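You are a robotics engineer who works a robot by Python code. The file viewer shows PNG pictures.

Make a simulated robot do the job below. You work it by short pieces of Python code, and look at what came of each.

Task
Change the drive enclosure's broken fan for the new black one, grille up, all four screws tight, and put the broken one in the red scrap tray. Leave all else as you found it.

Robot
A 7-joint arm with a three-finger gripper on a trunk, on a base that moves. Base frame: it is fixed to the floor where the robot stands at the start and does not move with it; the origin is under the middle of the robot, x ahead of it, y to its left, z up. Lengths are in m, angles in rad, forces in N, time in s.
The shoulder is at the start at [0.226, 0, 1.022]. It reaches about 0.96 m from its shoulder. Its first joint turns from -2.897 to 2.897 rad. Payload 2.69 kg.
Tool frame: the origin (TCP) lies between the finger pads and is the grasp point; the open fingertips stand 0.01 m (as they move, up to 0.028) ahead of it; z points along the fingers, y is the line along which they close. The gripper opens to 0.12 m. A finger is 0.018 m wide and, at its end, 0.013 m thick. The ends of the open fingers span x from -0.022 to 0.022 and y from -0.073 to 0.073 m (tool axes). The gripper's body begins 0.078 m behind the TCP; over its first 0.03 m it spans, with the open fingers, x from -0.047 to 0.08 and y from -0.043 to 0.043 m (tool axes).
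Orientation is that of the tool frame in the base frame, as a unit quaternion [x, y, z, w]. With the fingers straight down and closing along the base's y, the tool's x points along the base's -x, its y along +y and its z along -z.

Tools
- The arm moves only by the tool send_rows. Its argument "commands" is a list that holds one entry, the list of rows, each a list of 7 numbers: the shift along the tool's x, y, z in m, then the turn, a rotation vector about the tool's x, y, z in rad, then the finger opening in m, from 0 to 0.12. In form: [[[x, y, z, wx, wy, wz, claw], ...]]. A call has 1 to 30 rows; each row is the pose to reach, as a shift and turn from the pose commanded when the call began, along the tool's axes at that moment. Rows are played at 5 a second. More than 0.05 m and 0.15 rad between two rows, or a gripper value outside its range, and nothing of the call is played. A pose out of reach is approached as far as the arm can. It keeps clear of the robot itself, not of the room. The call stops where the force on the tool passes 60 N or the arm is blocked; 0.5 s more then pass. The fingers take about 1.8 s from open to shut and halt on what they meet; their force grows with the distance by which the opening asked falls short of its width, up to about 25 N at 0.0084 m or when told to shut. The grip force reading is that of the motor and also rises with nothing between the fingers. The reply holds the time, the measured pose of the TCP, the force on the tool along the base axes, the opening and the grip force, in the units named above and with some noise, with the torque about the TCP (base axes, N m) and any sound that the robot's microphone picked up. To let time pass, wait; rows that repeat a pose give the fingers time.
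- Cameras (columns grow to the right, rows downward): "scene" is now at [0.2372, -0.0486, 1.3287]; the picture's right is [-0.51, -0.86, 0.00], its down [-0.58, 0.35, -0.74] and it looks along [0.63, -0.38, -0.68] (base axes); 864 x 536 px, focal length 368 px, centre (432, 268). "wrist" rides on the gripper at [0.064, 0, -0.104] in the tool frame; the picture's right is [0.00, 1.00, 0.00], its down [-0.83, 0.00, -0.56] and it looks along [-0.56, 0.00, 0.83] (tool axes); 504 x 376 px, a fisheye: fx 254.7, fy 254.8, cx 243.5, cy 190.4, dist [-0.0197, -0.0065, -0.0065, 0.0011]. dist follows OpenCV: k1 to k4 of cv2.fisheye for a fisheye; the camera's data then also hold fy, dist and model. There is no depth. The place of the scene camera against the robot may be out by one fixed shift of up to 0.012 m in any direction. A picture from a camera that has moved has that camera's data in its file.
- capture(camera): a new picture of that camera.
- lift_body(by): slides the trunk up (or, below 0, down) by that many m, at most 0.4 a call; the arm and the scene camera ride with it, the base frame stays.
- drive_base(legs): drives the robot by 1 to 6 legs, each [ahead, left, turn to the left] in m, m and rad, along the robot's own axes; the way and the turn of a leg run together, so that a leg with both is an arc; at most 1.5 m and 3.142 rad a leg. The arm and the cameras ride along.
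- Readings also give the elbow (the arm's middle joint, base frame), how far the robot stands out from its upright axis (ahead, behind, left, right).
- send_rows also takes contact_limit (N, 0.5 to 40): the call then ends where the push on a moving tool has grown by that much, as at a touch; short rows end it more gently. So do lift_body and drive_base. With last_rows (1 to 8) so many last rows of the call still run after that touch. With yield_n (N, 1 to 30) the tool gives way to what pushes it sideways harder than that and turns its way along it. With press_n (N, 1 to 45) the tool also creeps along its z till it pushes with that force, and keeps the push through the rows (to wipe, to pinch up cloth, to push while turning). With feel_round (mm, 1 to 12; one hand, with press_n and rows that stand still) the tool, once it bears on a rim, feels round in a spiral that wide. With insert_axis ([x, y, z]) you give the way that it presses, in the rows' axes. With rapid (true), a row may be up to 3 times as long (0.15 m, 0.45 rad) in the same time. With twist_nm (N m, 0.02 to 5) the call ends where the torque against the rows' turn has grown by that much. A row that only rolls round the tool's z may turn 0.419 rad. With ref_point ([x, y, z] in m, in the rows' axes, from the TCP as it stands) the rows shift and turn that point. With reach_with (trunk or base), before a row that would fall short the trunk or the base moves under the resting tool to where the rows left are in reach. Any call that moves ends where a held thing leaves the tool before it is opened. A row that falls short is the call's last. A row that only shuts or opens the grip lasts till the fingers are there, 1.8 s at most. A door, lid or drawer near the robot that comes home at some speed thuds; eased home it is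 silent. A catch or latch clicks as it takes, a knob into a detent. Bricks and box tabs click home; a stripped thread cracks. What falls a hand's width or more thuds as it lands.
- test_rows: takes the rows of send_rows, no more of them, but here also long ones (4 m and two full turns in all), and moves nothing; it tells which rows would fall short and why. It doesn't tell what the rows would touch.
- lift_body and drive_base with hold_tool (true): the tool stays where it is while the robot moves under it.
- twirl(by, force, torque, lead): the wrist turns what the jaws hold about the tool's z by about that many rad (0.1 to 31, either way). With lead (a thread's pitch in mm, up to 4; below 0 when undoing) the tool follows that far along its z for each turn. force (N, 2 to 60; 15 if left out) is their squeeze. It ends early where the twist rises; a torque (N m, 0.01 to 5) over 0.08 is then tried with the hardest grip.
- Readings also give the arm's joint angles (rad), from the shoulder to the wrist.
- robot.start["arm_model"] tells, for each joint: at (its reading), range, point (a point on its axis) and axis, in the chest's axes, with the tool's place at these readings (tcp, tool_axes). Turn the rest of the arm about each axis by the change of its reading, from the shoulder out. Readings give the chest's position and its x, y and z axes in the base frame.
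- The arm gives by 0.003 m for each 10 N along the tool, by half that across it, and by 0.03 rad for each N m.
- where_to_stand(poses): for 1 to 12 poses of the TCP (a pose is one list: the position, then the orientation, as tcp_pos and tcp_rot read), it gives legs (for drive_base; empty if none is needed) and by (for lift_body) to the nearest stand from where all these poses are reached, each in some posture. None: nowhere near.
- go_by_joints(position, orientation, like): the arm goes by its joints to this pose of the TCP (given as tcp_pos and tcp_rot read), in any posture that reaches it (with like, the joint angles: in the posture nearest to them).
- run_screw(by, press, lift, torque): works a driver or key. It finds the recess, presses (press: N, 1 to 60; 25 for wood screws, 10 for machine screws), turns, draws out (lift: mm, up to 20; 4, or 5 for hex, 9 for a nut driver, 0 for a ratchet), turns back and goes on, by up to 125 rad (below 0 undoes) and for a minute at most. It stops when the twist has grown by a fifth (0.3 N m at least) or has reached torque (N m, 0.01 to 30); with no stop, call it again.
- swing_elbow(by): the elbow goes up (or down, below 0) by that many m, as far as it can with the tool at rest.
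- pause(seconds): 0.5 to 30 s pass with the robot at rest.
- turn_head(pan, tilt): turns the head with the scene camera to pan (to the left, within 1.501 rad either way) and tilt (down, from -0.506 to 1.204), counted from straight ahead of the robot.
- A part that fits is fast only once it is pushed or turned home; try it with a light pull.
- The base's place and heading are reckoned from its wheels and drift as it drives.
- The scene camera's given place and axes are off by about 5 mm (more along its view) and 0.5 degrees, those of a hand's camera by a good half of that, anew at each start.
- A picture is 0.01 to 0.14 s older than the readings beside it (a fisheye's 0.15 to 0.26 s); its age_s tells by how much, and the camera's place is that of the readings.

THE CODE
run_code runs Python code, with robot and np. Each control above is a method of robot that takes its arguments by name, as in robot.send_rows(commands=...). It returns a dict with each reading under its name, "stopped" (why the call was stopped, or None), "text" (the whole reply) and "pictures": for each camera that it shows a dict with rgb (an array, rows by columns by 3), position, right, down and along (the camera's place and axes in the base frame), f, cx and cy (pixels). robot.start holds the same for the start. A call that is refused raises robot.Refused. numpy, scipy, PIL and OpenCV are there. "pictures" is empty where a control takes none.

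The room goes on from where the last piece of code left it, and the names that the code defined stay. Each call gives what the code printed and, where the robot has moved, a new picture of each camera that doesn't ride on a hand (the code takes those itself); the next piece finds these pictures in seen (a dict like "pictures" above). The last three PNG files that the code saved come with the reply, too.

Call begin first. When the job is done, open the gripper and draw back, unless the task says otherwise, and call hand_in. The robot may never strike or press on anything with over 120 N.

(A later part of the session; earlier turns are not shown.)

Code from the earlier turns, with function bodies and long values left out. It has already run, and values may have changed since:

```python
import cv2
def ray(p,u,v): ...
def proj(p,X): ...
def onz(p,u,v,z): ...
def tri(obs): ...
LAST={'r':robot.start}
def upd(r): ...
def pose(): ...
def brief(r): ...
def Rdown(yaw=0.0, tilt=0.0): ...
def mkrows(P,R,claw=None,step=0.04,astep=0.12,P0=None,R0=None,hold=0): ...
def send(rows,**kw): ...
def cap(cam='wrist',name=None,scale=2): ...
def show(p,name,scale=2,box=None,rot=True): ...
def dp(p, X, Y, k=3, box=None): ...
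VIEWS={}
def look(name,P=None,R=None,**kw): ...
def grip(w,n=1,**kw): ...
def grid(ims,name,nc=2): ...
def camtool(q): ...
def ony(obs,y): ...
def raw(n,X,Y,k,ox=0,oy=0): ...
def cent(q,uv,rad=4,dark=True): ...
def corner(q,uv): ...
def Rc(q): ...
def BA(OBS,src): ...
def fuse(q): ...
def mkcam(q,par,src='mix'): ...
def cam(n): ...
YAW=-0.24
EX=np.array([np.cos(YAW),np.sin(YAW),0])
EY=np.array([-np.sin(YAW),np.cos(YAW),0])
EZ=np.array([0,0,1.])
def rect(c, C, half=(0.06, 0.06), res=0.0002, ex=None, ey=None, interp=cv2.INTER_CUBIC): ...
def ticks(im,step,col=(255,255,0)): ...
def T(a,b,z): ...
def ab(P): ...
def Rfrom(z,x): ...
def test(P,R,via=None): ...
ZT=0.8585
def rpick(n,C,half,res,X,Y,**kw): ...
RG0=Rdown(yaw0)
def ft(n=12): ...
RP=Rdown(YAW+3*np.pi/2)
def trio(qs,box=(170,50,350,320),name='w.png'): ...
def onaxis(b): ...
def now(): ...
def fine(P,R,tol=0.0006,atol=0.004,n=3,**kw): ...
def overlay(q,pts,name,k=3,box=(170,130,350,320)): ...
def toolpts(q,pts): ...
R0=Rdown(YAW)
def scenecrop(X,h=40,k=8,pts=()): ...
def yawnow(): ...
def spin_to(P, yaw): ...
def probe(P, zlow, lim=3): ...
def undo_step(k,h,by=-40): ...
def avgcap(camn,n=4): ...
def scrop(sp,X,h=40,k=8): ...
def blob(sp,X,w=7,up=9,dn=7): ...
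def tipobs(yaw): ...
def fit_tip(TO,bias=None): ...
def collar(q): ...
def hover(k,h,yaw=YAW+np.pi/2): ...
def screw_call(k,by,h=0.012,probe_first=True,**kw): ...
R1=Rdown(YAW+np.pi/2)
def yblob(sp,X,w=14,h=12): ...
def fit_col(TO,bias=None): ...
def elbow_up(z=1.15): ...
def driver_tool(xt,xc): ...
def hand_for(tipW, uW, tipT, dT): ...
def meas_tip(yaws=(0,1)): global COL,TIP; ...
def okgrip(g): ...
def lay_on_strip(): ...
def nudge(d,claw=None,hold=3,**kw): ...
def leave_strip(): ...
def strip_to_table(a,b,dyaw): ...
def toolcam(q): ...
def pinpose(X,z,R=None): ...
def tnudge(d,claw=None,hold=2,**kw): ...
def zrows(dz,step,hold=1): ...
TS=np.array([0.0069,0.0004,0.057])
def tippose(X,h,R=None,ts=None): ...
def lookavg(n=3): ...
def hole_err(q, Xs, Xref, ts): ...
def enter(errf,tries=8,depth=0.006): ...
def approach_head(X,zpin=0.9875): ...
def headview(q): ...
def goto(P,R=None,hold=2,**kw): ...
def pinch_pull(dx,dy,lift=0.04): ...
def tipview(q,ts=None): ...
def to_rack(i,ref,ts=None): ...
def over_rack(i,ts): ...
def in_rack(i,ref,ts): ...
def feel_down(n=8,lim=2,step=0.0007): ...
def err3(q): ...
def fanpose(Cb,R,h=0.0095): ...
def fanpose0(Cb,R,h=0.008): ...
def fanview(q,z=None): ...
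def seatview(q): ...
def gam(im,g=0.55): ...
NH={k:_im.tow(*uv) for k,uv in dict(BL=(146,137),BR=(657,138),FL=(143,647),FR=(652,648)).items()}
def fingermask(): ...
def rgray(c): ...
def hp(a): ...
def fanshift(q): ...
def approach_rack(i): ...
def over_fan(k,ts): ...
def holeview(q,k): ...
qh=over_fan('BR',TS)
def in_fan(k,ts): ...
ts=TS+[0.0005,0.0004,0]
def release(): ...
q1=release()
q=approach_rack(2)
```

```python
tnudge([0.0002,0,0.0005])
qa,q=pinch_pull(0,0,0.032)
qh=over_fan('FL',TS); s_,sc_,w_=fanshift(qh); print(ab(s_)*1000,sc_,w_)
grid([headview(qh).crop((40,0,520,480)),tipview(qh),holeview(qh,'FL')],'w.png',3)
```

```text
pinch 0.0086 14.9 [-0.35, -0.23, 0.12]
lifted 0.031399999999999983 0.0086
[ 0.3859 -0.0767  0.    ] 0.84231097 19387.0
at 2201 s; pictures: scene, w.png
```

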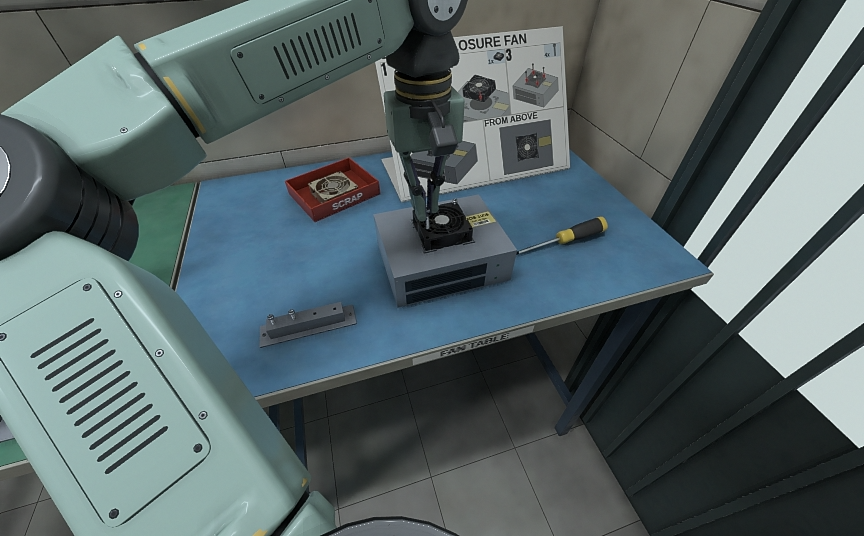

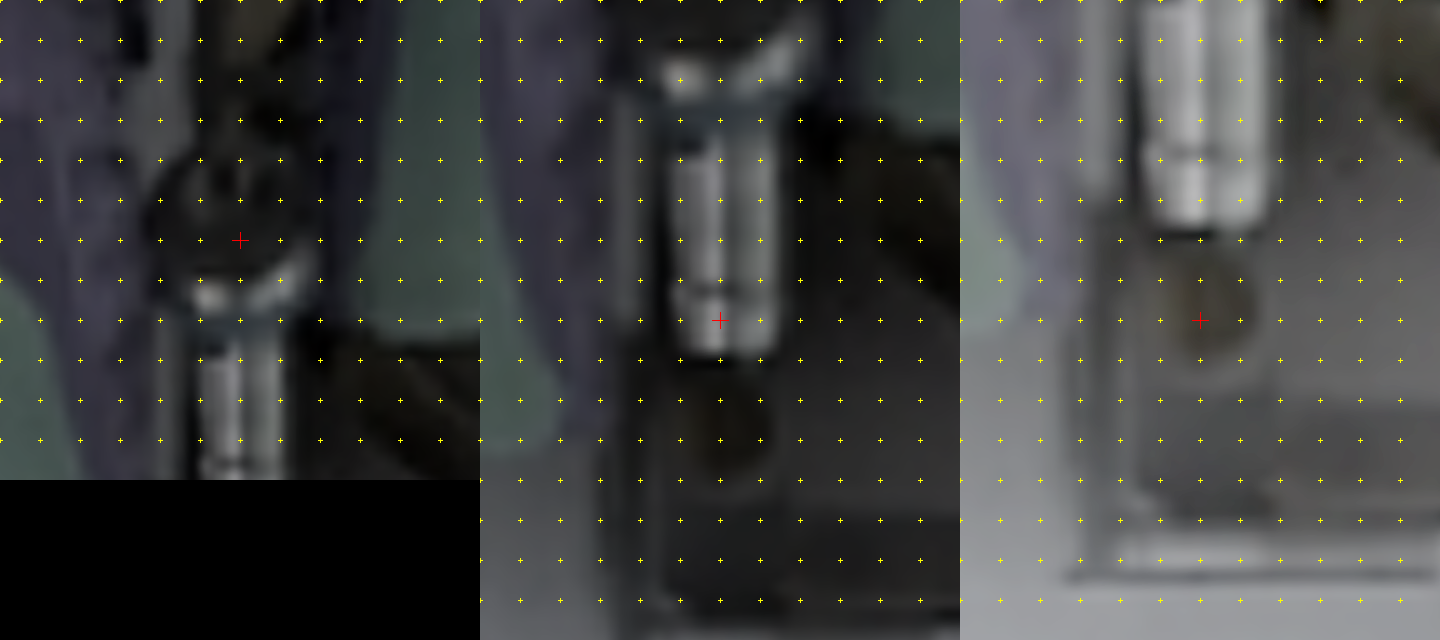

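```python
ts=TS+[-0.0003,-0.0002,0]
ok,q=in_fan('FL',ts)
if ok and pose()[0][2]<0.9905:
    q1=release()
    q=approach_rack(1); grid([gam(overlay(q1,[],None,4,(170,70,330,190))),headview(q)],'w.png')
else: grid([headview(q),gam(overlay(q,[],None,4,(170,70,330,190)))],'w.png')
```

```text
err [-0.3335  0.6865] h 3.8
  ->   [-0.3463  0.6934] h 3.8
  err [-0.3373  0.6935] h 3.8
  ->   [-0.343   0.6977] h 3.8
  err [-0.3462  0.6928] h 3.8
  ->   [ 0.9683 -1.1207] h 3.9
  err [ 0.9549 -1.1219] h 3.9
  ->   [-0.4883 -0.3988] h 2.9
  err [-0.4522 -0.4128] h 3.0
  ->   [0.4079 0.1758] h 4.1
entered True
  z 0.9898 True [-0.3, 0.9, 0.4]
felt [ 0.6527 -0.2736  0.9884] [0.18, -0.24, 2.33]
final [ 0.6524 -0.2735  0.9885] (array([0.0004, 0.0004, 0.    ]), np.float64(-0.026465994636230228))
at [ 0.6133 -0.0521  0.9231] None
at 2240 s; pictures: scene, w.png
```

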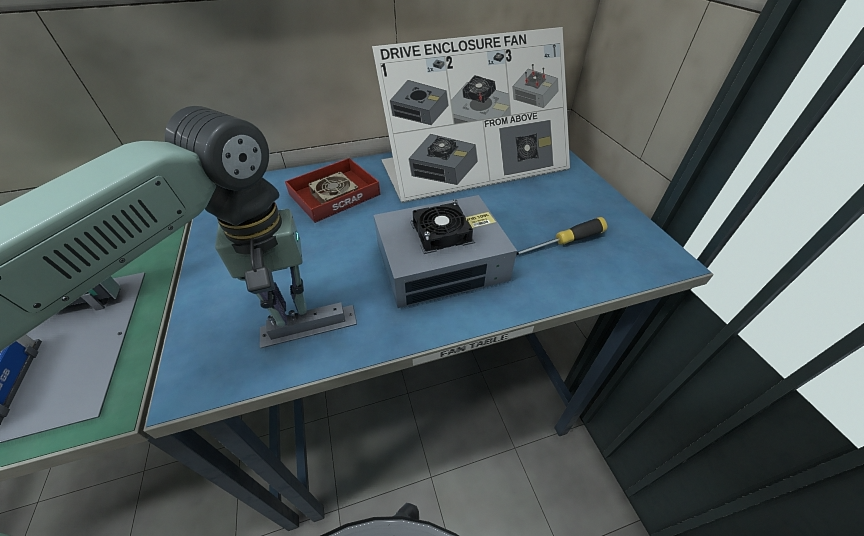

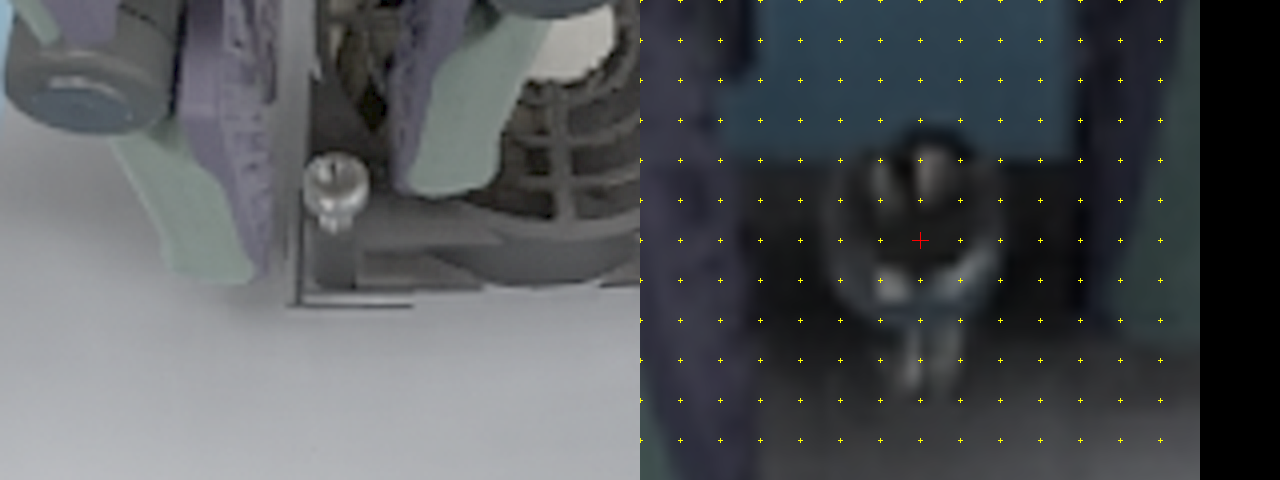

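```python
tnudge([-0.0014,-0.0002,0.0003])
qa,q=pinch_pull(0,0,0.032)
qh=over_fan('BL',TS); s_,sc_,w_=fanshift(qh); print(ab(s_)*1000,sc_,w_)
grid([headview(qh).crop((40,0,520,480)),tipview(qh),holeview(qh,'BL')],'w.png',3)
```

```text
pinch 0.0091 14.3 [0.17, -0.02, 0.28]
lifted 0.03159999999999996 0.0091
[0.0626 0.0805 0.    ] 0.7197617 67675.0
at 2256 s; pictures: scene, w.png
```

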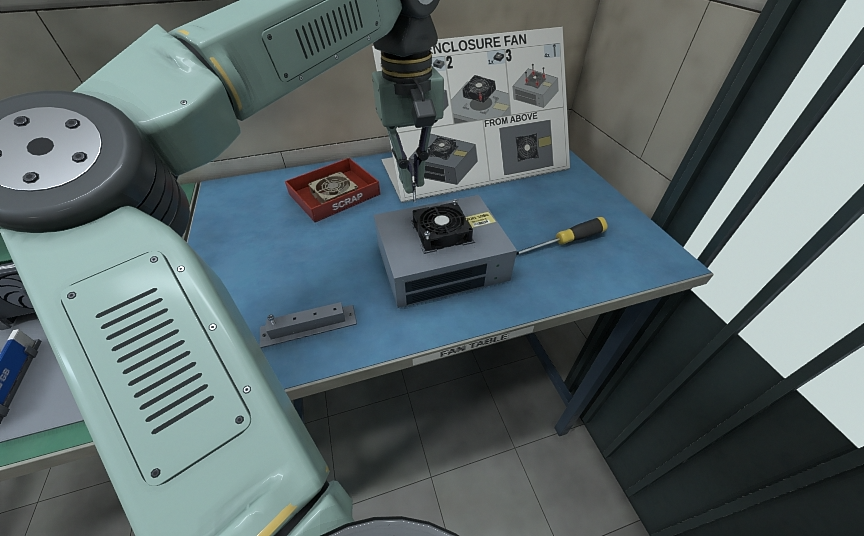

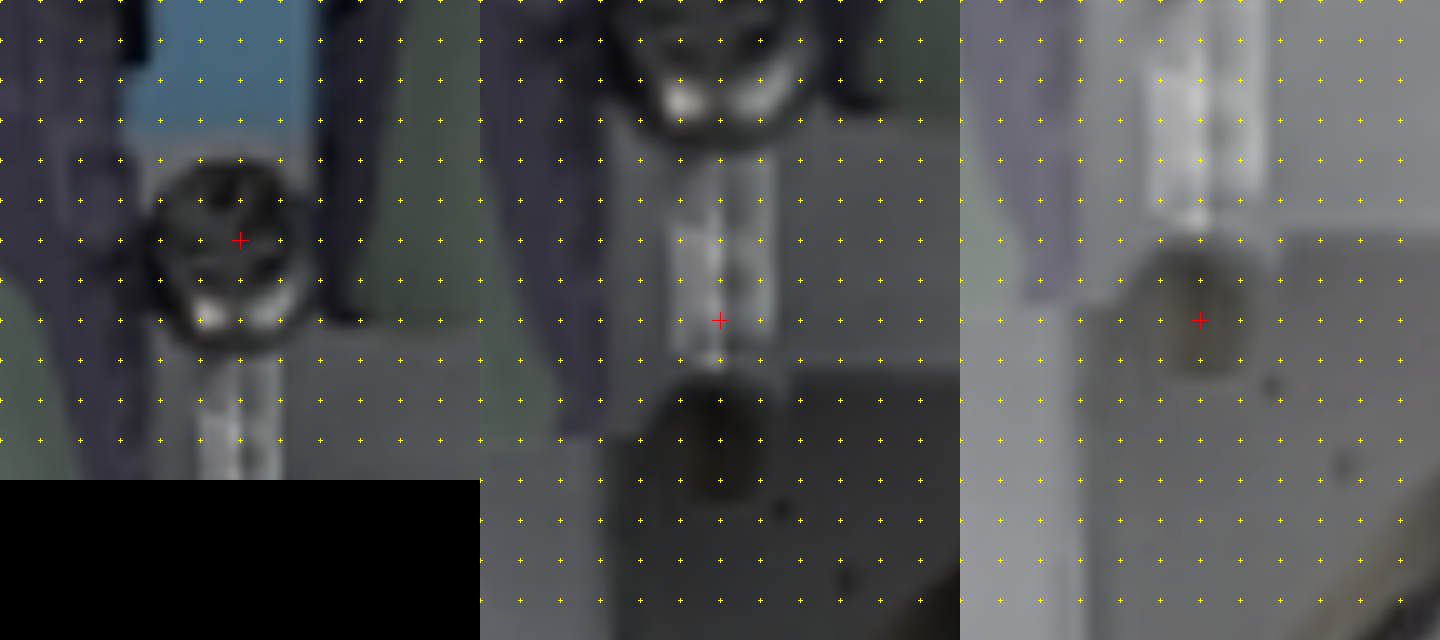

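```python
ts=TS+[0.0001,-0.0001,0]
ok,q=in_fan('BL',ts)
if ok and pose()[0][2]<0.9905:
    q1=release()
    q=approach_rack(0); grid([gam(overlay(q1,[],None,4,(170,70,330,190))),headview(q)],'w.png')
else: grid([headview(q),gam(overlay(q,[],None,4,(170,70,330,190)))],'w.png')
```

```text
err [-1.1532  0.008 ] h 2.3
  ->   [0.1471 0.5337] h 2.6
  err [0.1654 0.5389] h 2.6
  ->   [0.1615 0.5334] h 2.6
  err [0.1555 0.5317] h 2.6
  ->   [-0.1589 -0.3228] h 2.3
entered True
  z 0.9868 True [-1.1, -0.5, -2.5]
felt [ 0.7254 -0.2736  0.987 ] [0.3, -0.2, 2.5]
final [ 0.7258 -0.2739  0.9869] (array([-0.0004,  0.0002,  0.    ]), np.float64(-0.02813783196091013))
at [ 0.6126 -0.0228  0.9225] None
at 2292 s; pictures: scene, w.png
```

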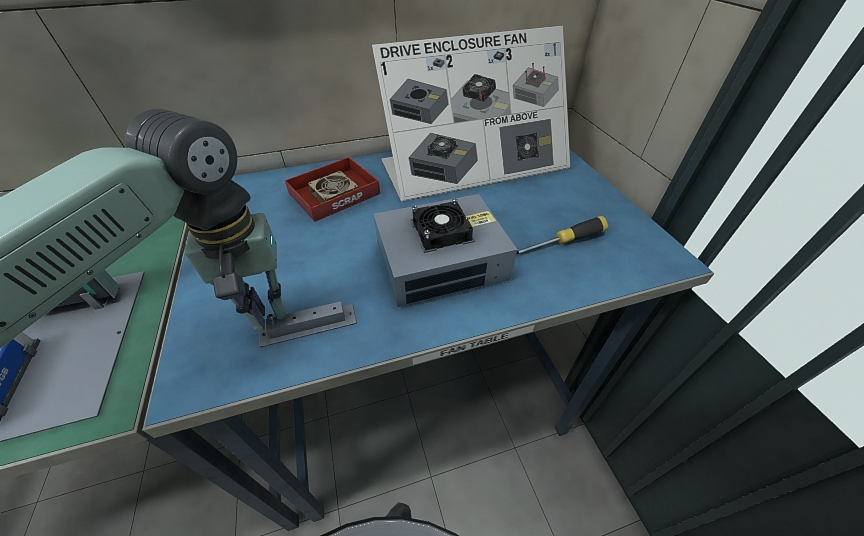

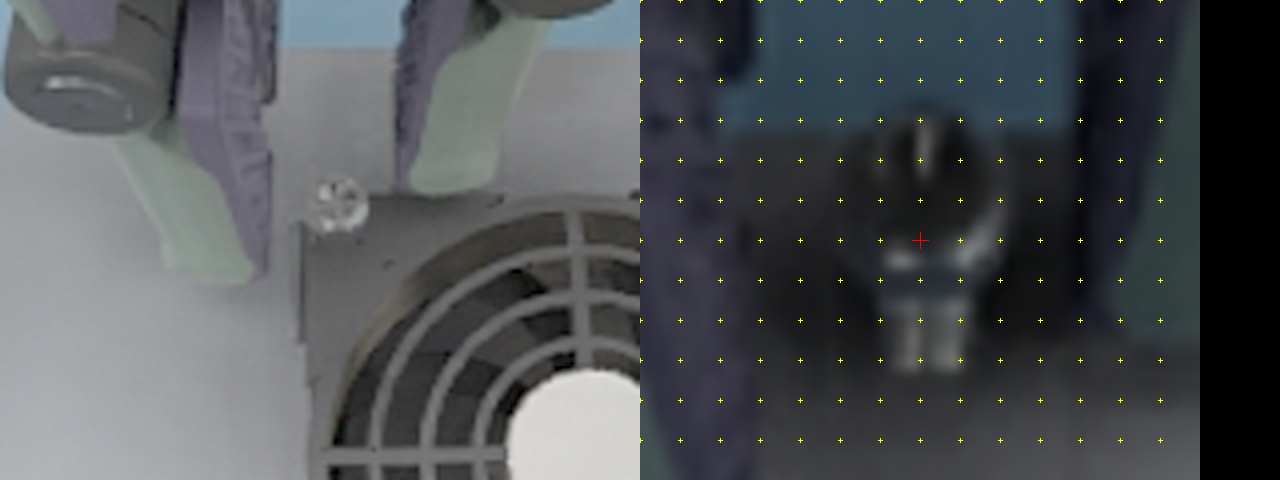

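```python
tnudge([-0.0025,-0.0007,0.0]); q=lookavg(); print(ab(fuse(q)[0])); headview(q).save('w.png')
```

```text
[ 0.622  -0.0238  0.9227]
at 2293 s; pictures: scene, w.png
```

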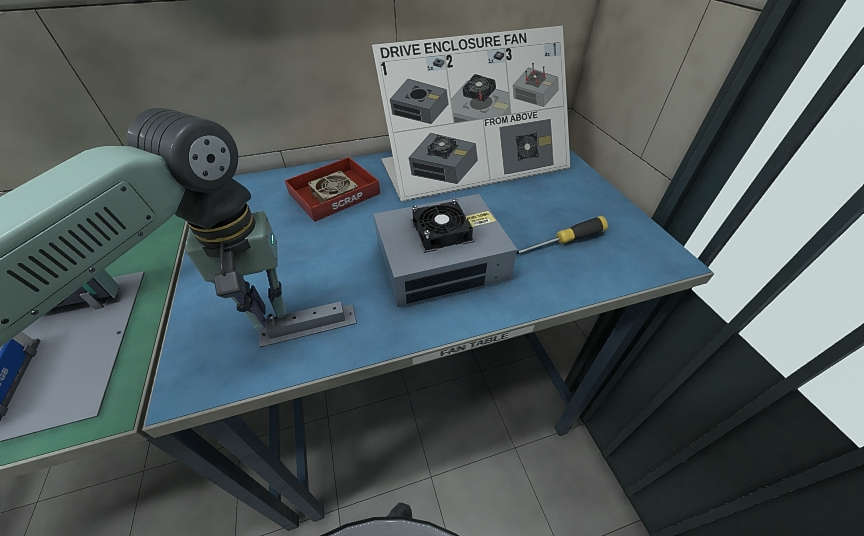

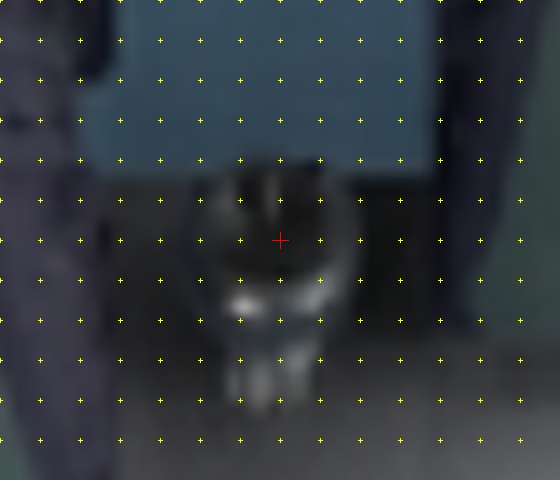

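```python
qa,q=pinch_pull(0,0,0.032)
qh=over_fan('FR',TS); s_,sc_,w_=fanshift(qh); print(ab(s_)*1000,sc_,w_)
grid([headview(qh).crop((40,0,520,480)),tipview(qh),holeview(qh,'FR')],'w.png',3)
```

```text
pinch 0.0091 14.0 [-0.18, -0.26, 0.02]
lifted 0.03249999999999997 0.0091
[-2.4792 -0.2107 -0.    ] 0.3275519 11825.0
at 2308 s; pictures: scene, w.png
```

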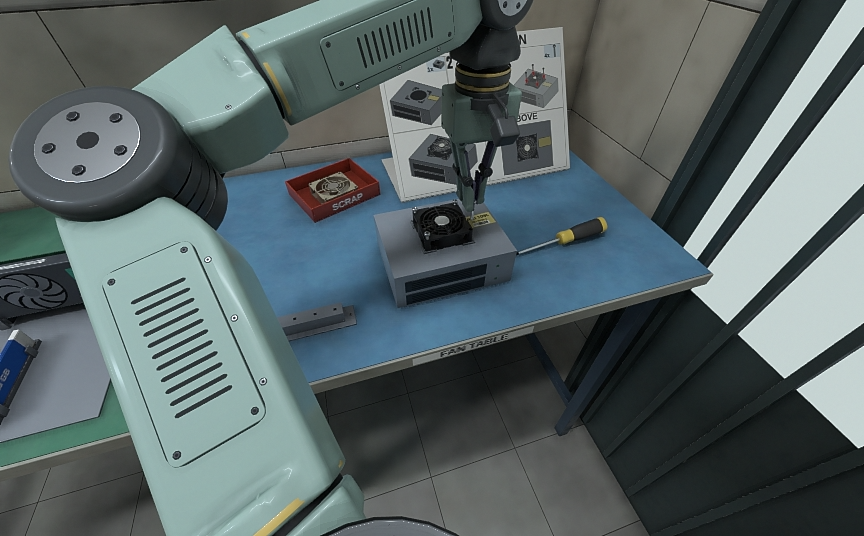

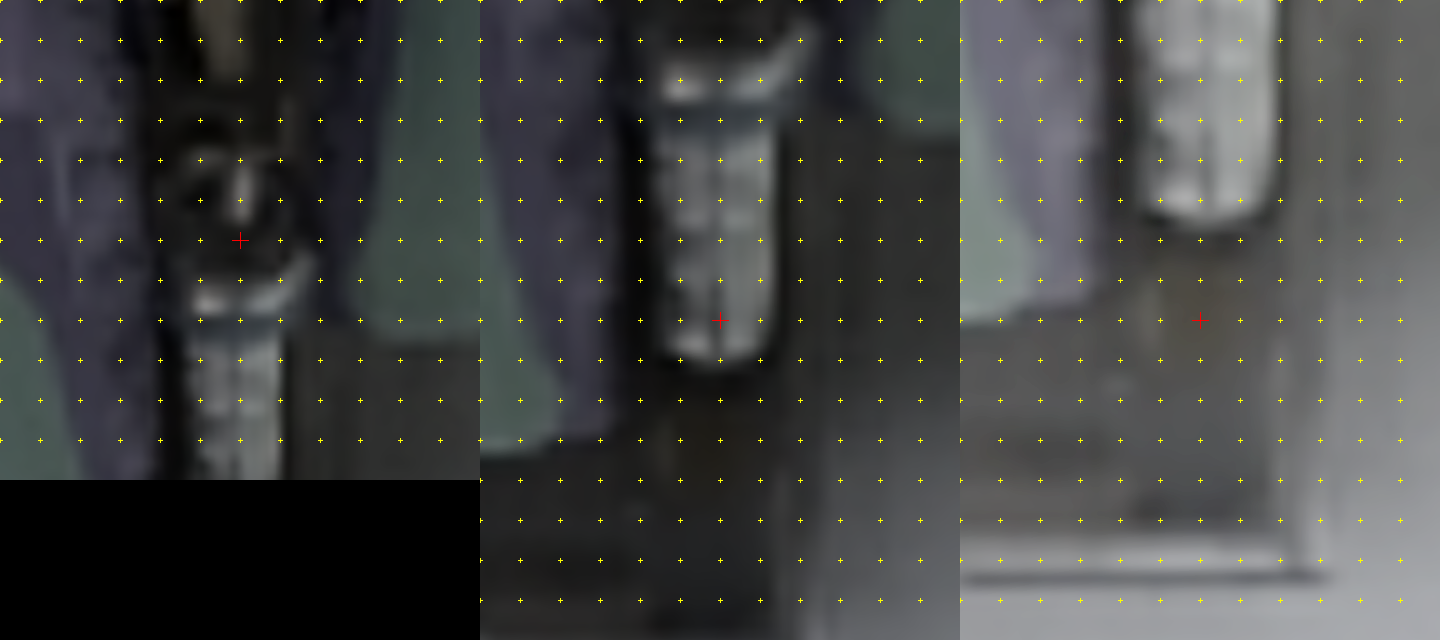

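```python
HFR=NH['FR']+T(0.0005,0.0003,0)
CB=T(0.6375,-0.341,0.9355)
def bg(q,half): return hp(np.sqrt(np.asarray(rect(cam(q),CB,half,0.0001)).astype(np.float32).mean(2)))
TB_=bg(qh,(0.008,0.020))[35:-35,35:-35]
def brshift(q):
    S=cv2.matchTemplate(bg(q,(0.008,0.020)),TB_,cv2.TM_CCOEFF_NORMED); iy,ix=np.unravel_index(np.argmax(S),S.shape)
    return -(iy-35)*0.0001*EX-(ix-35)*0.0001*EY,S.max()
ts=TS+[0.0001,0.0001,0]
def errFR(q):
    s_,sc_=brshift(q); p,rr=fuse(q); e=HFR+s_-(p+rr.apply(ts)); h=-e[2]; e[2]=0
    print('     shift',ab(s_)[:2]*1000,'%.2f'%sc_); return e,h
send(zrows(-0.0155,0.002),contact_limit=2.5)
ok,q=enter(errFR,tries=10); print(ok)
if ok:
    for i in range(4):
        r=send(zrows(0.9845-pose()[0][2],0.001),contact_limit=3)
        print('  z',pose()[0][2],r['stopped'] is not None,r['force'])
        if pose()[0][2]<0.991: break
    feel_down(6,2.0); q=lookavg(); print('final',ab(fuse(q)[0]))
grid([headview(q),gam(overlay(q,[],None,4,(170,70,330,190)))],'w.png')
```

```text
shift [-0.6 -0.4] 0.91
  err [ 0.0874 -0.1937] h 4.0
True
  z 0.9876 True [0.3, 0.2, 0.4]
felt [ 0.6539 -0.3447  0.9862] [1.91, 2.33, 4.43]
final [ 0.6534 -0.3446  0.9863]
at 2327 s; pictures: scene, w.png
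```

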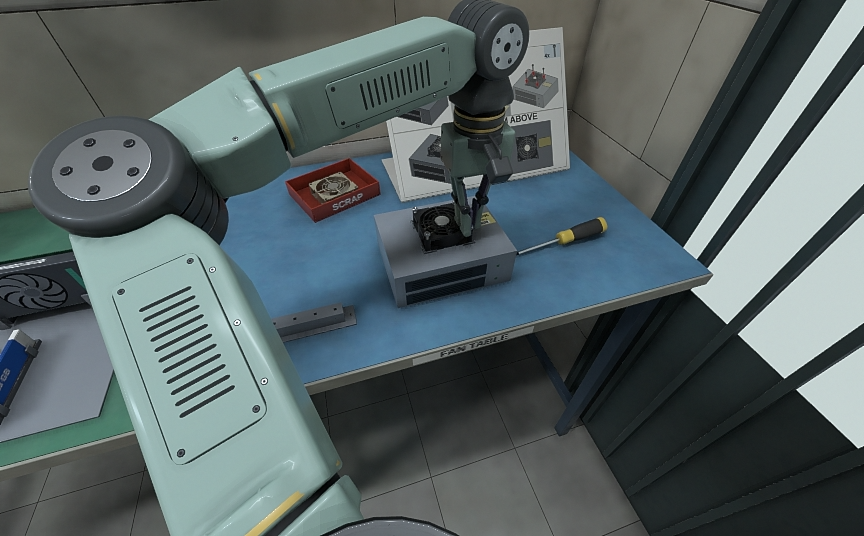

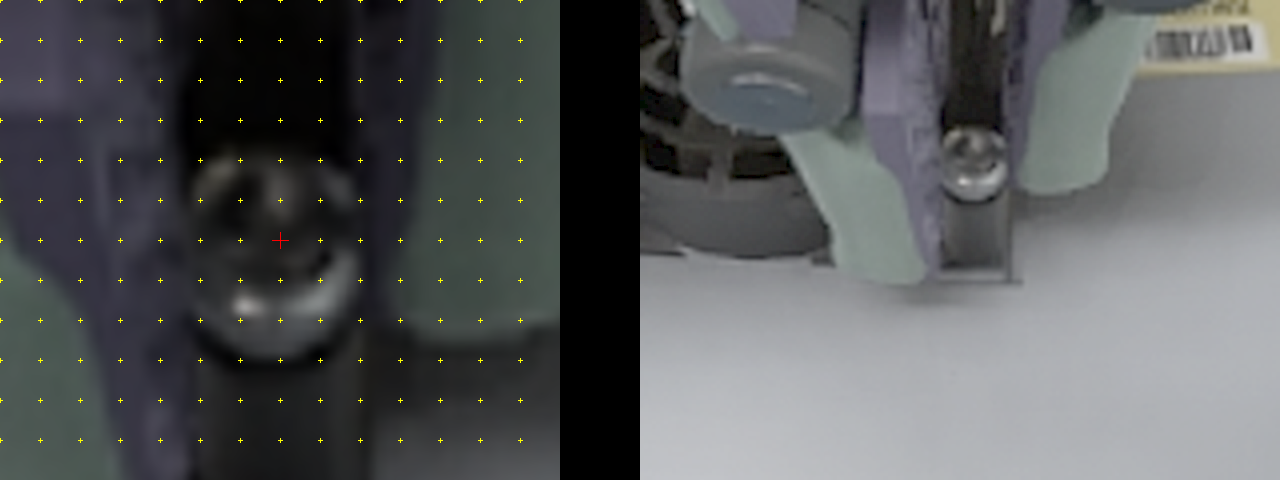

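```python
q1=release()
def sideview(name):
    p=pose()[0]; goto([p[0],p[1],1.07],pose()[1],step=0.02,quiet=True)
    goto(T(0.63,-0.17,1.08),R1,claw=0.12,quiet=True)
    Rv=Rfrom(T(0,-np.cos(0.07),-np.sin(0.07)),EZ)
    goto(T(0.66,-0.15,1.06),Rv,astep=0.1,quiet=True); elbow_up()
    goto(T(0.675,-0.17,0.985),Rv,step=0.015,quiet=True); elbow_up(1.11)
    q=lookavg(6); VIEWS[name]=q
    goto(T(0.66,-0.15,1.07),Rv,step=0.02,quiet=True)
    goto(T(0.63,-0.17,1.08),R1,astep=0.1,quiet=True); elbow_up(1.2)
    return q
def sidepic(q): return [ticks(gam(rect(cam(q),T(0.682,b,0.955),(0.02,0.055),0.0001,ex=EZ,ey=EX),0.7),50) for b in (-0.2733,-0.3448)]
q=sideview('side3'); grid(sidepic(q),'w2.png',1)
```

```text
elbow [0.3266 0.2031 1.1477] [-1.346, 1.885, 1.719, 1.822, -0.291, 1.138, 1.777]
elbow [0.3548 0.201  1.0963] [-1.26, 1.766, 1.826, 1.796, -0.215, 1.077, 1.862]
elbow [0.4334 0.1101 1.2058] [-0.927, 2.012, 1.159, 1.791, 1.033, 1.838, 0.527]
at 2350 s; pictures: scene, w2.png
```

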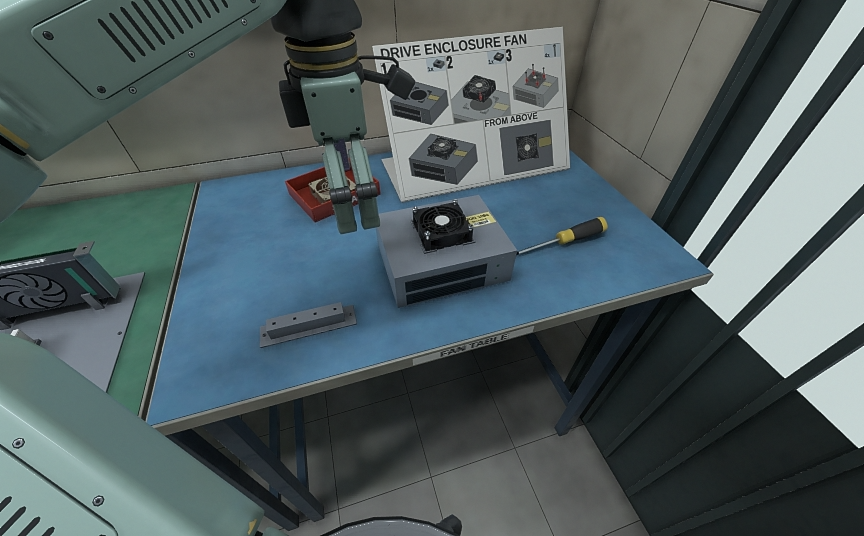

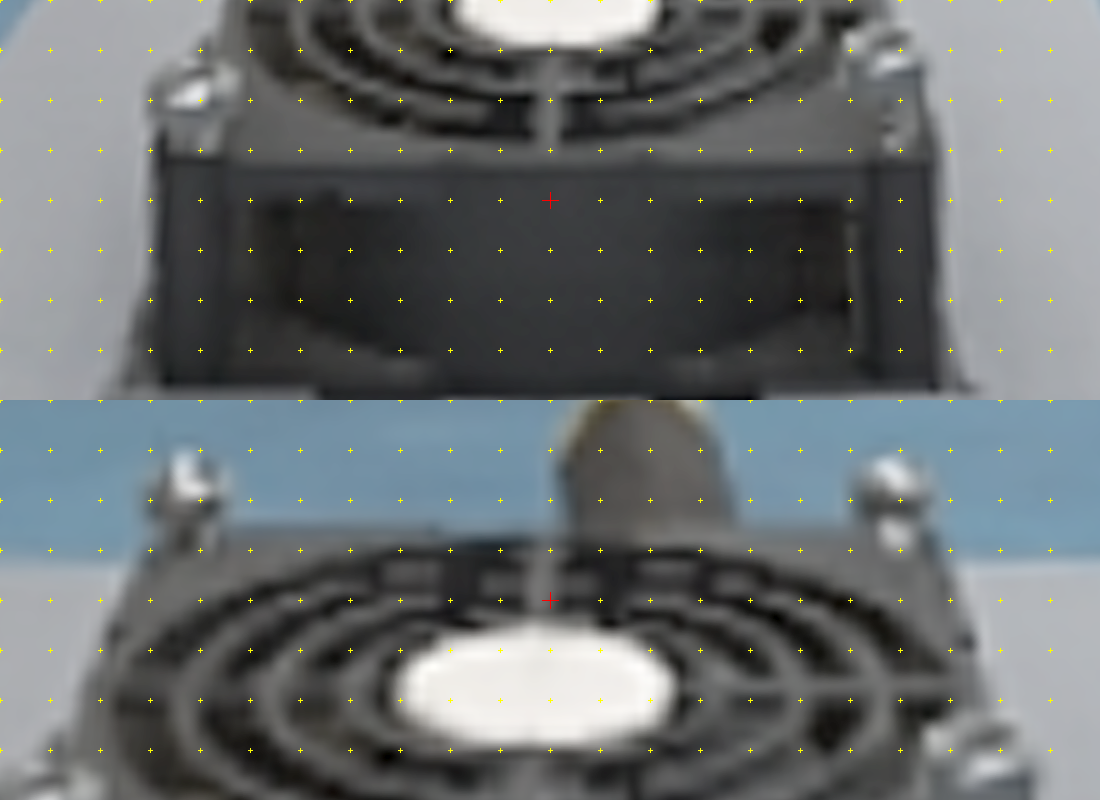

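```python
goto(T(0.64,-0.24,1.05),R0,claw=0.016,quiet=True)
q=approach_head(NH['FL']+T(0.0008,0,0),zpin=0.9908)
print(ab(fanshift(q)[0])*1000,fanshift(q)[1])
grid([headview(q),ticks(gam(rect(cam(q),NH['FL']+[0,0,0.009],(0.012,0.014),0.00005)),40),ticks(gam(rect(cam(q),NH['FL'],(0.012,0.014),0.00005)),40)],'w.png',3)
```

```text
at [ 0.6475 -0.2718  0.9909] None
[-2.8     2.3648  0.    ] 0.35386482
at 2361 s; pictures: scene, w.png
```

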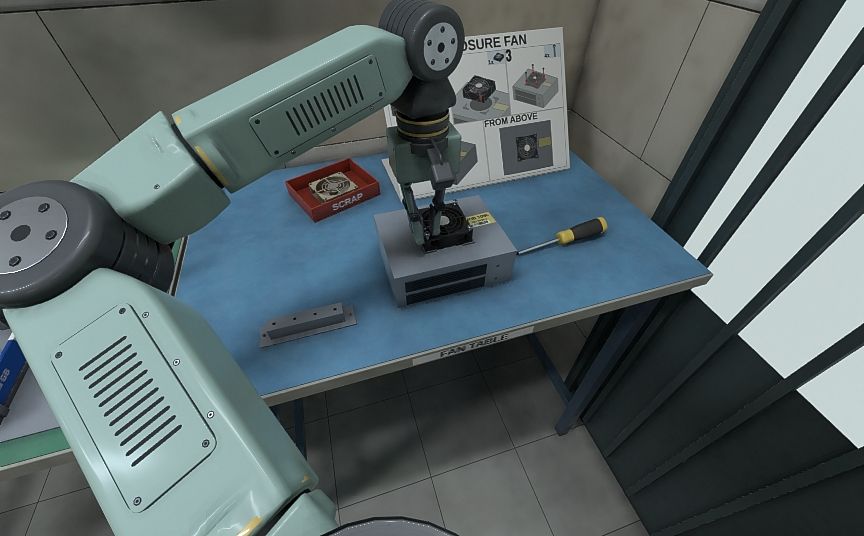

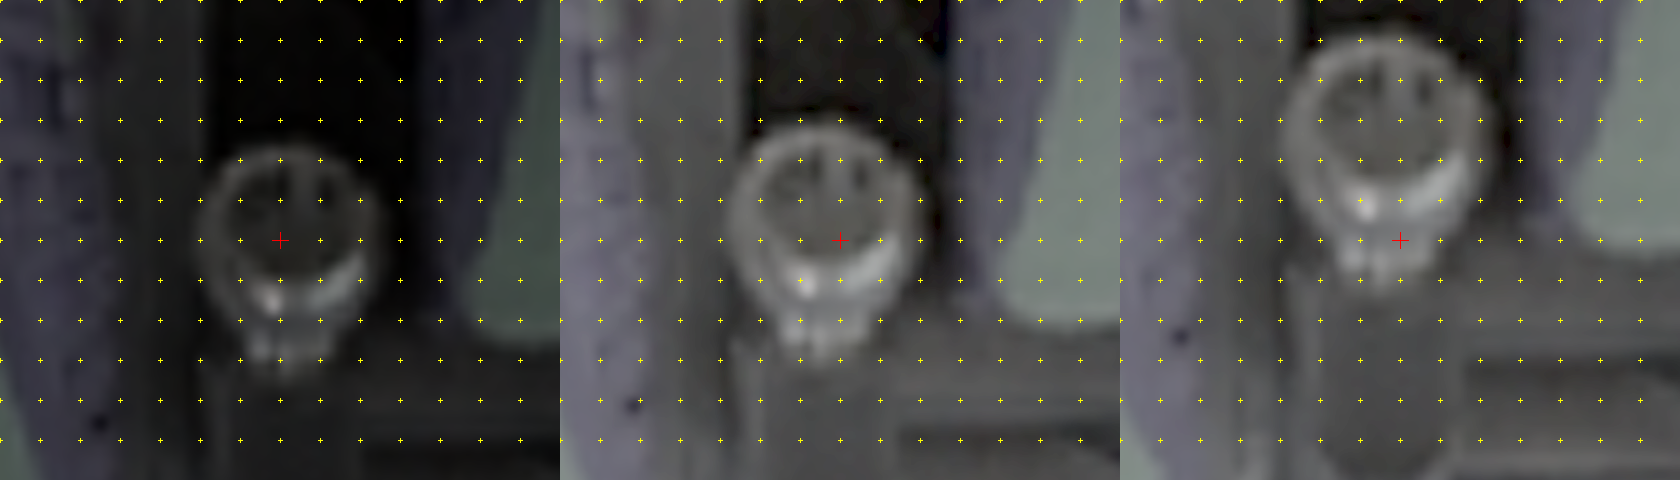

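```python
tnudge([-0.0005,-0.0009,0]); grip(0.011); r=grip(0.003,3); print(r['opening'],r['grasp_force'],r['mean force'])
z0=now()[0][2]; print('z0',z0)
nudge([0,0,0.002])
HP=[0.0066,0.0003,0.025]
rows=[[0.0006*i/5,0,0,0,-0.04*i/5,0,0.003] for i in range(1,6)]; rows+=[rows[-1]]*2
r=send(rows,ref_point=HP); print(r['mean force'],pose()[1].apply([0,0,1])@EX)
r=send(zrows(-0.0065,0.0005),contact_limit=2.5); print(r['stopped'])
feel_down(5,2.0); p,rr,q=now(); print('dz',p[2]-z0)
headview(q).save('w.png')
```

```text
0.0089 18.0 [-0.28, 0.21, 0.02]
z0 0.992161370686695
[-0.01, 0.12, -0.41] 0.03643863916171053
stopped in row 9: the force on the tool changed by as much as was asked; the commanded pose now lies on the row's line, as far along as the tool got
felt [ 0.654  -0.2724  0.9915] [0.2, 0.0, 2.47]
dz -0.00024304488705728655
at 2372 s; pictures: scene, w.png
```

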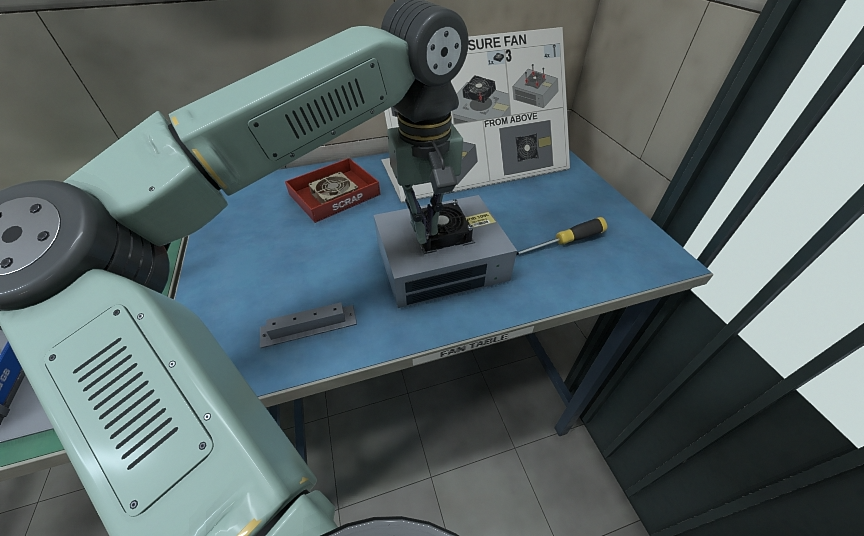

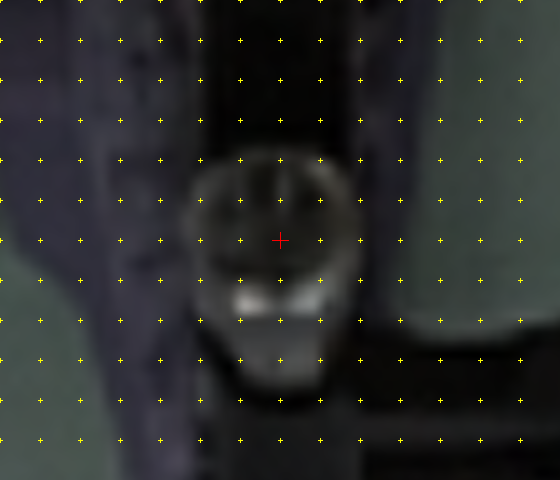

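```python
cur=np.zeros(3); found=False
for da,db in [(0,-0.9),(0,0.9),(0.9,0),(0.8,-0.8),(0.8,0.8),(-0.9,0),(-0.8,-0.8),(-0.8,0.8)]:
    nudge([0,0,0.0022],hold=1); tgt=T(da,db,0)/1000
    r=nudge(tgt-cur); cur=tgt; f1=r['mean force']
    r=send(zrows(-0.0055,0.0005),contact_limit=2.5); p,rr,q=now()
    print(da,db,'side force',f1,'pin',ab(p+rr.apply(HP))[:2],'dz %.1f'%((p[2]-z0)*1000),r['stopped'] is not None,LAST['r']['opening'])
    if p[2]-z0<-0.0018: found=True; break
if found: feel_down(6,2.0); p,rr,q=now(); print('dz',p[2]-z0)
headview(q).save('w.png')
```

```text
0 -0.9 side force [0.03, -0.27, -0.3] pin [ 0.6487 -0.2744] dz 1.9 True 0.0089
0 0.9 side force [-0.09, 0.21, 0.06] pin [ 0.6483 -0.2718] dz 1.0 True 0.0089
0.9 0 side force [-1.12, 0.19, 0.06] pin [ 0.6479 -0.2729] dz 3.6 True 0.0089
0.8 -0.8 side force [-1.11, 1.22, -0.1] pin [ 0.6495 -0.274 ] dz 3.8 True 0.0089
0.8 0.8 side force [-0.36, -0.47, 0.05] pin [ 0.6498 -0.2721] dz 6.0 True 0.0089
-0.9 0 side force [0.11, -0.08, -0.21] pin [ 0.6479 -0.2734] dz 3.0 False 0.0089
-0.8 -0.8 side force [0.15, -0.23, 0.15] pin [ 0.6472 -0.2736] dz 1.3 False 0.0089
-0.8 0.8 side force [-0.03, 0.09, 0.04] pin [ 0.6472 -0.273 ] dz 0.4 True 0.0089
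at 2407 s; pictures: scene, w.png
```

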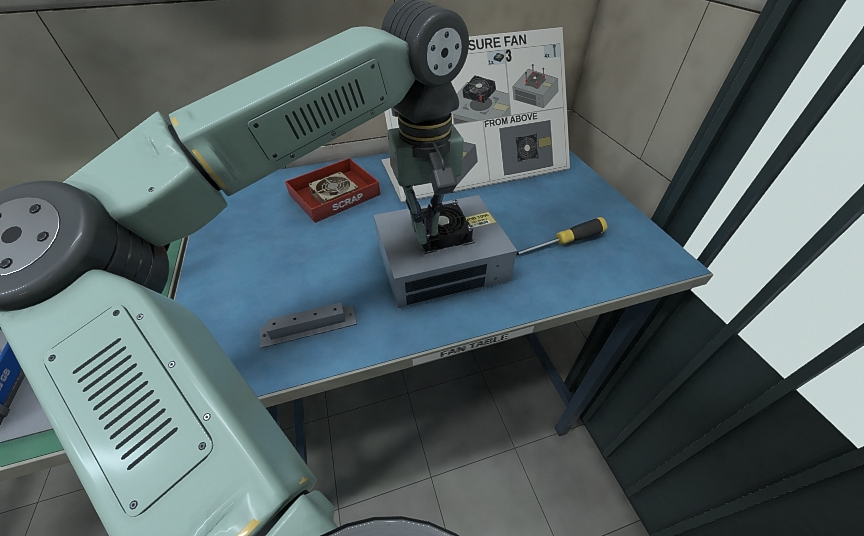

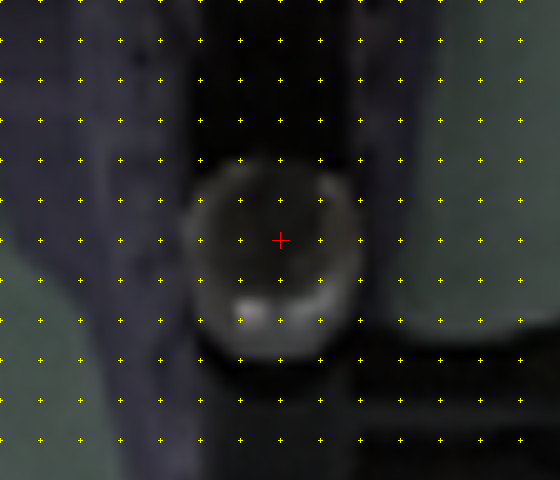

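```python
for i in range(8):
    r=nudge([0,0,-0.0007]); print('%.1f'%((pose()[0][2]-z0)*1000),r['mean force'])
    if r['mean force'][2]>3.5: break
q=lookavg(5); p,rr=fuse(q); print(p[2]-z0)
grid([headview(q),gam(overlay(q,[],None,5,(190,90,310,190)))],'w.png')
```

```text
-2.0 [-0.43, -1.6, 0.17]
-2.9 [0.0, -0.41, -0.13]
-2.9 [-0.24, 0.22, 0.0]
-3.3 [-0.64, -2.23, 1.81]
-3.3 [0.01, -0.91, 2.43]
-3.3 [0.74, -0.54, 4.72]
-0.0027766174423634604
at 2413 s; pictures: scene, w.png
```

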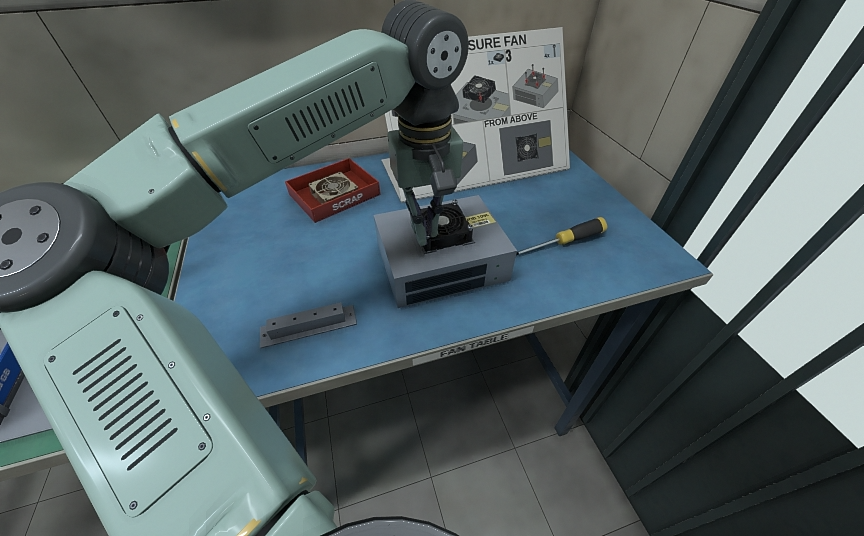

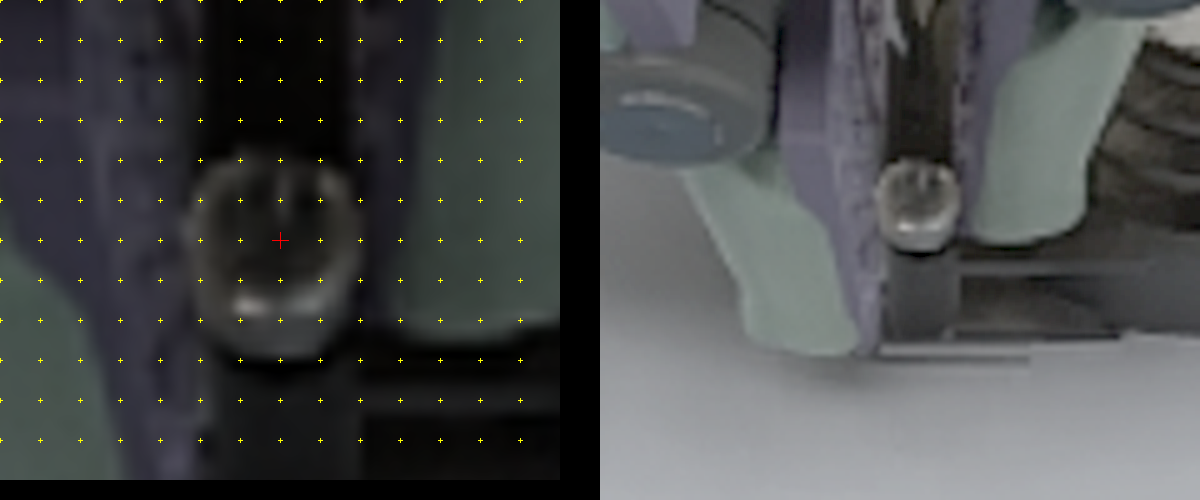

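```python
q1=release()
goto(pose()[0]+[0,0,0.05],R0,quiet=True); grip(0.06)
goto(T(0.66,-0.56,1.05),RG0,quiet=True)
look('d3',T(0.667,-0.59,0.95),RG0)
C=T(0.665,-0.55,ZT+0.016)
grid([gam(overlay(q1,[],None,3,(170,70,330,190))),ticks(rect(cam('d3'),C,(0.03,0.12),0.0002),50)],'w2.png',1)
```

```text
at 2424 s; pictures: scene, w2.png
```

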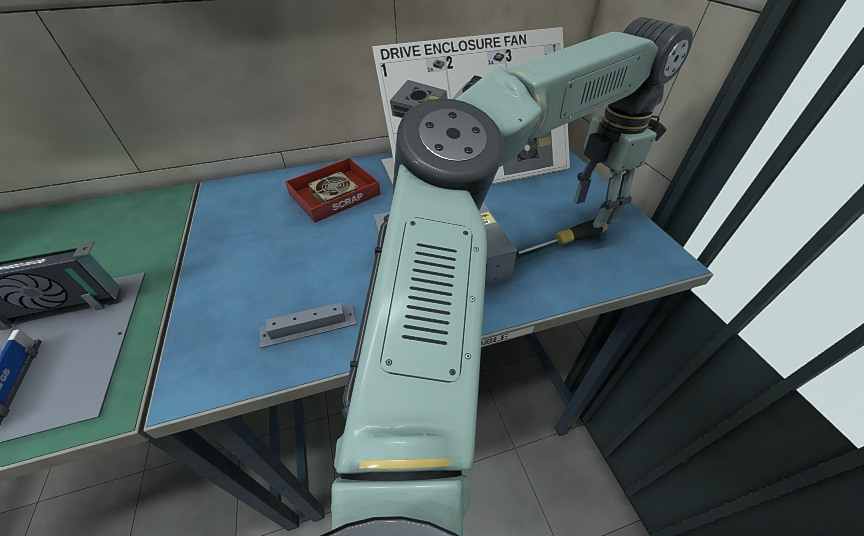

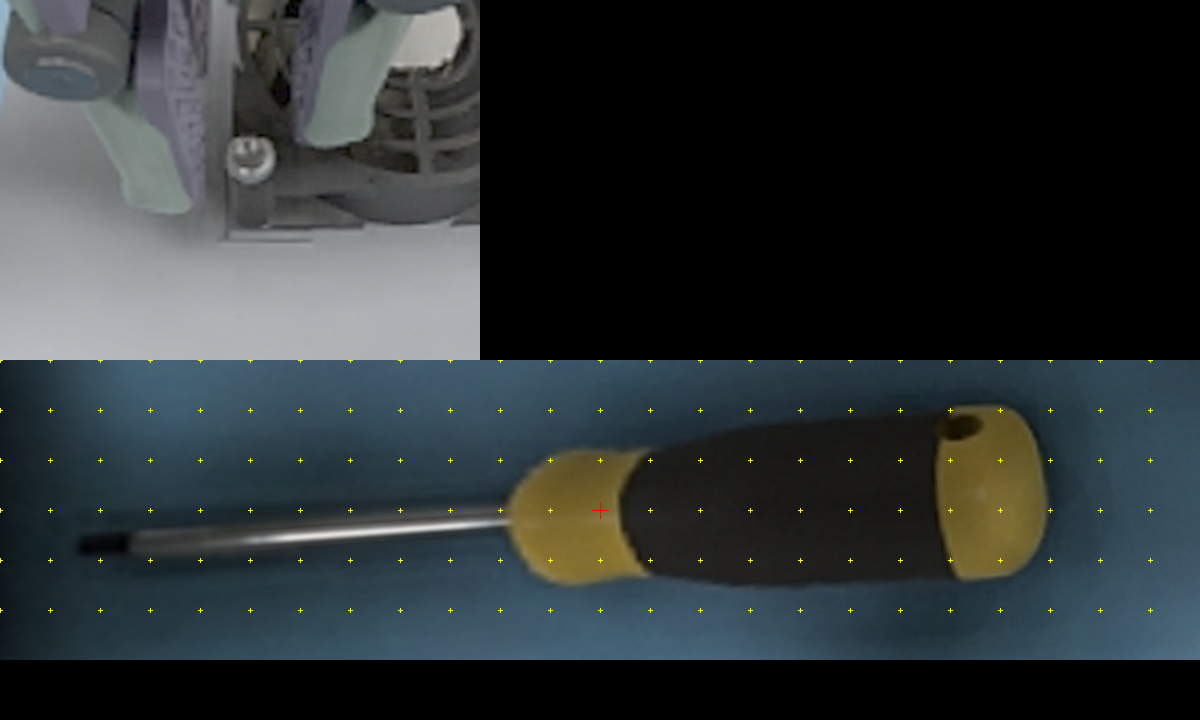

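```python
Rq=Rdown(YAW+np.pi/2+0.054); G=T(0.6664,-0.595,0.8905)
fine(G+[0,0,0.025],Rq,n=2)
goto(G,Rq,step=0.003,contact_limit=4,quiet=True)
grip(0.037); r=grip(0.02,2); print(r['opening'],r['grasp_force'],r['mean force']); assert 0.028<r['opening']<0.037
zg=now()[0][2]; print(zg)
goto(T(0.666,-0.595,1.04),Rq,step=0.015,quiet=True)
goto(T(0.61,-0.35,1.05),Rdown(YAW+np.pi),quiet=True)
PL=T(0.617,-0.199,zg+0.075)
goto(PL+[0,0,0.075],RP,quiet=True)
goto(PL+[0,0,0.025],RP,step=0.015,quiet=True)
fine(PL+[0,0,0.008],RP,n=3)
r=send(zrows(-0.011,0.0008),contact_limit=2); print(r['stopped'])
feel_down(6,-0.1); q0=look('t0'); print(ab(fuse(q0)[0]))
grip(0.035); grip(0.041); q1=look('t1'); upd(robot.pause(seconds=2)); q2=look('t2')
trio([q0,q1,q2])
```

```text
0.0333 25.1 [-0.26, 0.18, -0.09]
0.8903034432908946
stopped in row 13: the force on the tool changed by as much as was asked; the commanded pose now lies on the row's line, as far along as the tool got
felt [ 0.618  -0.1986  0.9658] [0.2, 0.17, 1.04]
[ 0.6177 -0.1987  0.9657]
at 2459 s; pictures: scene, w.png
```

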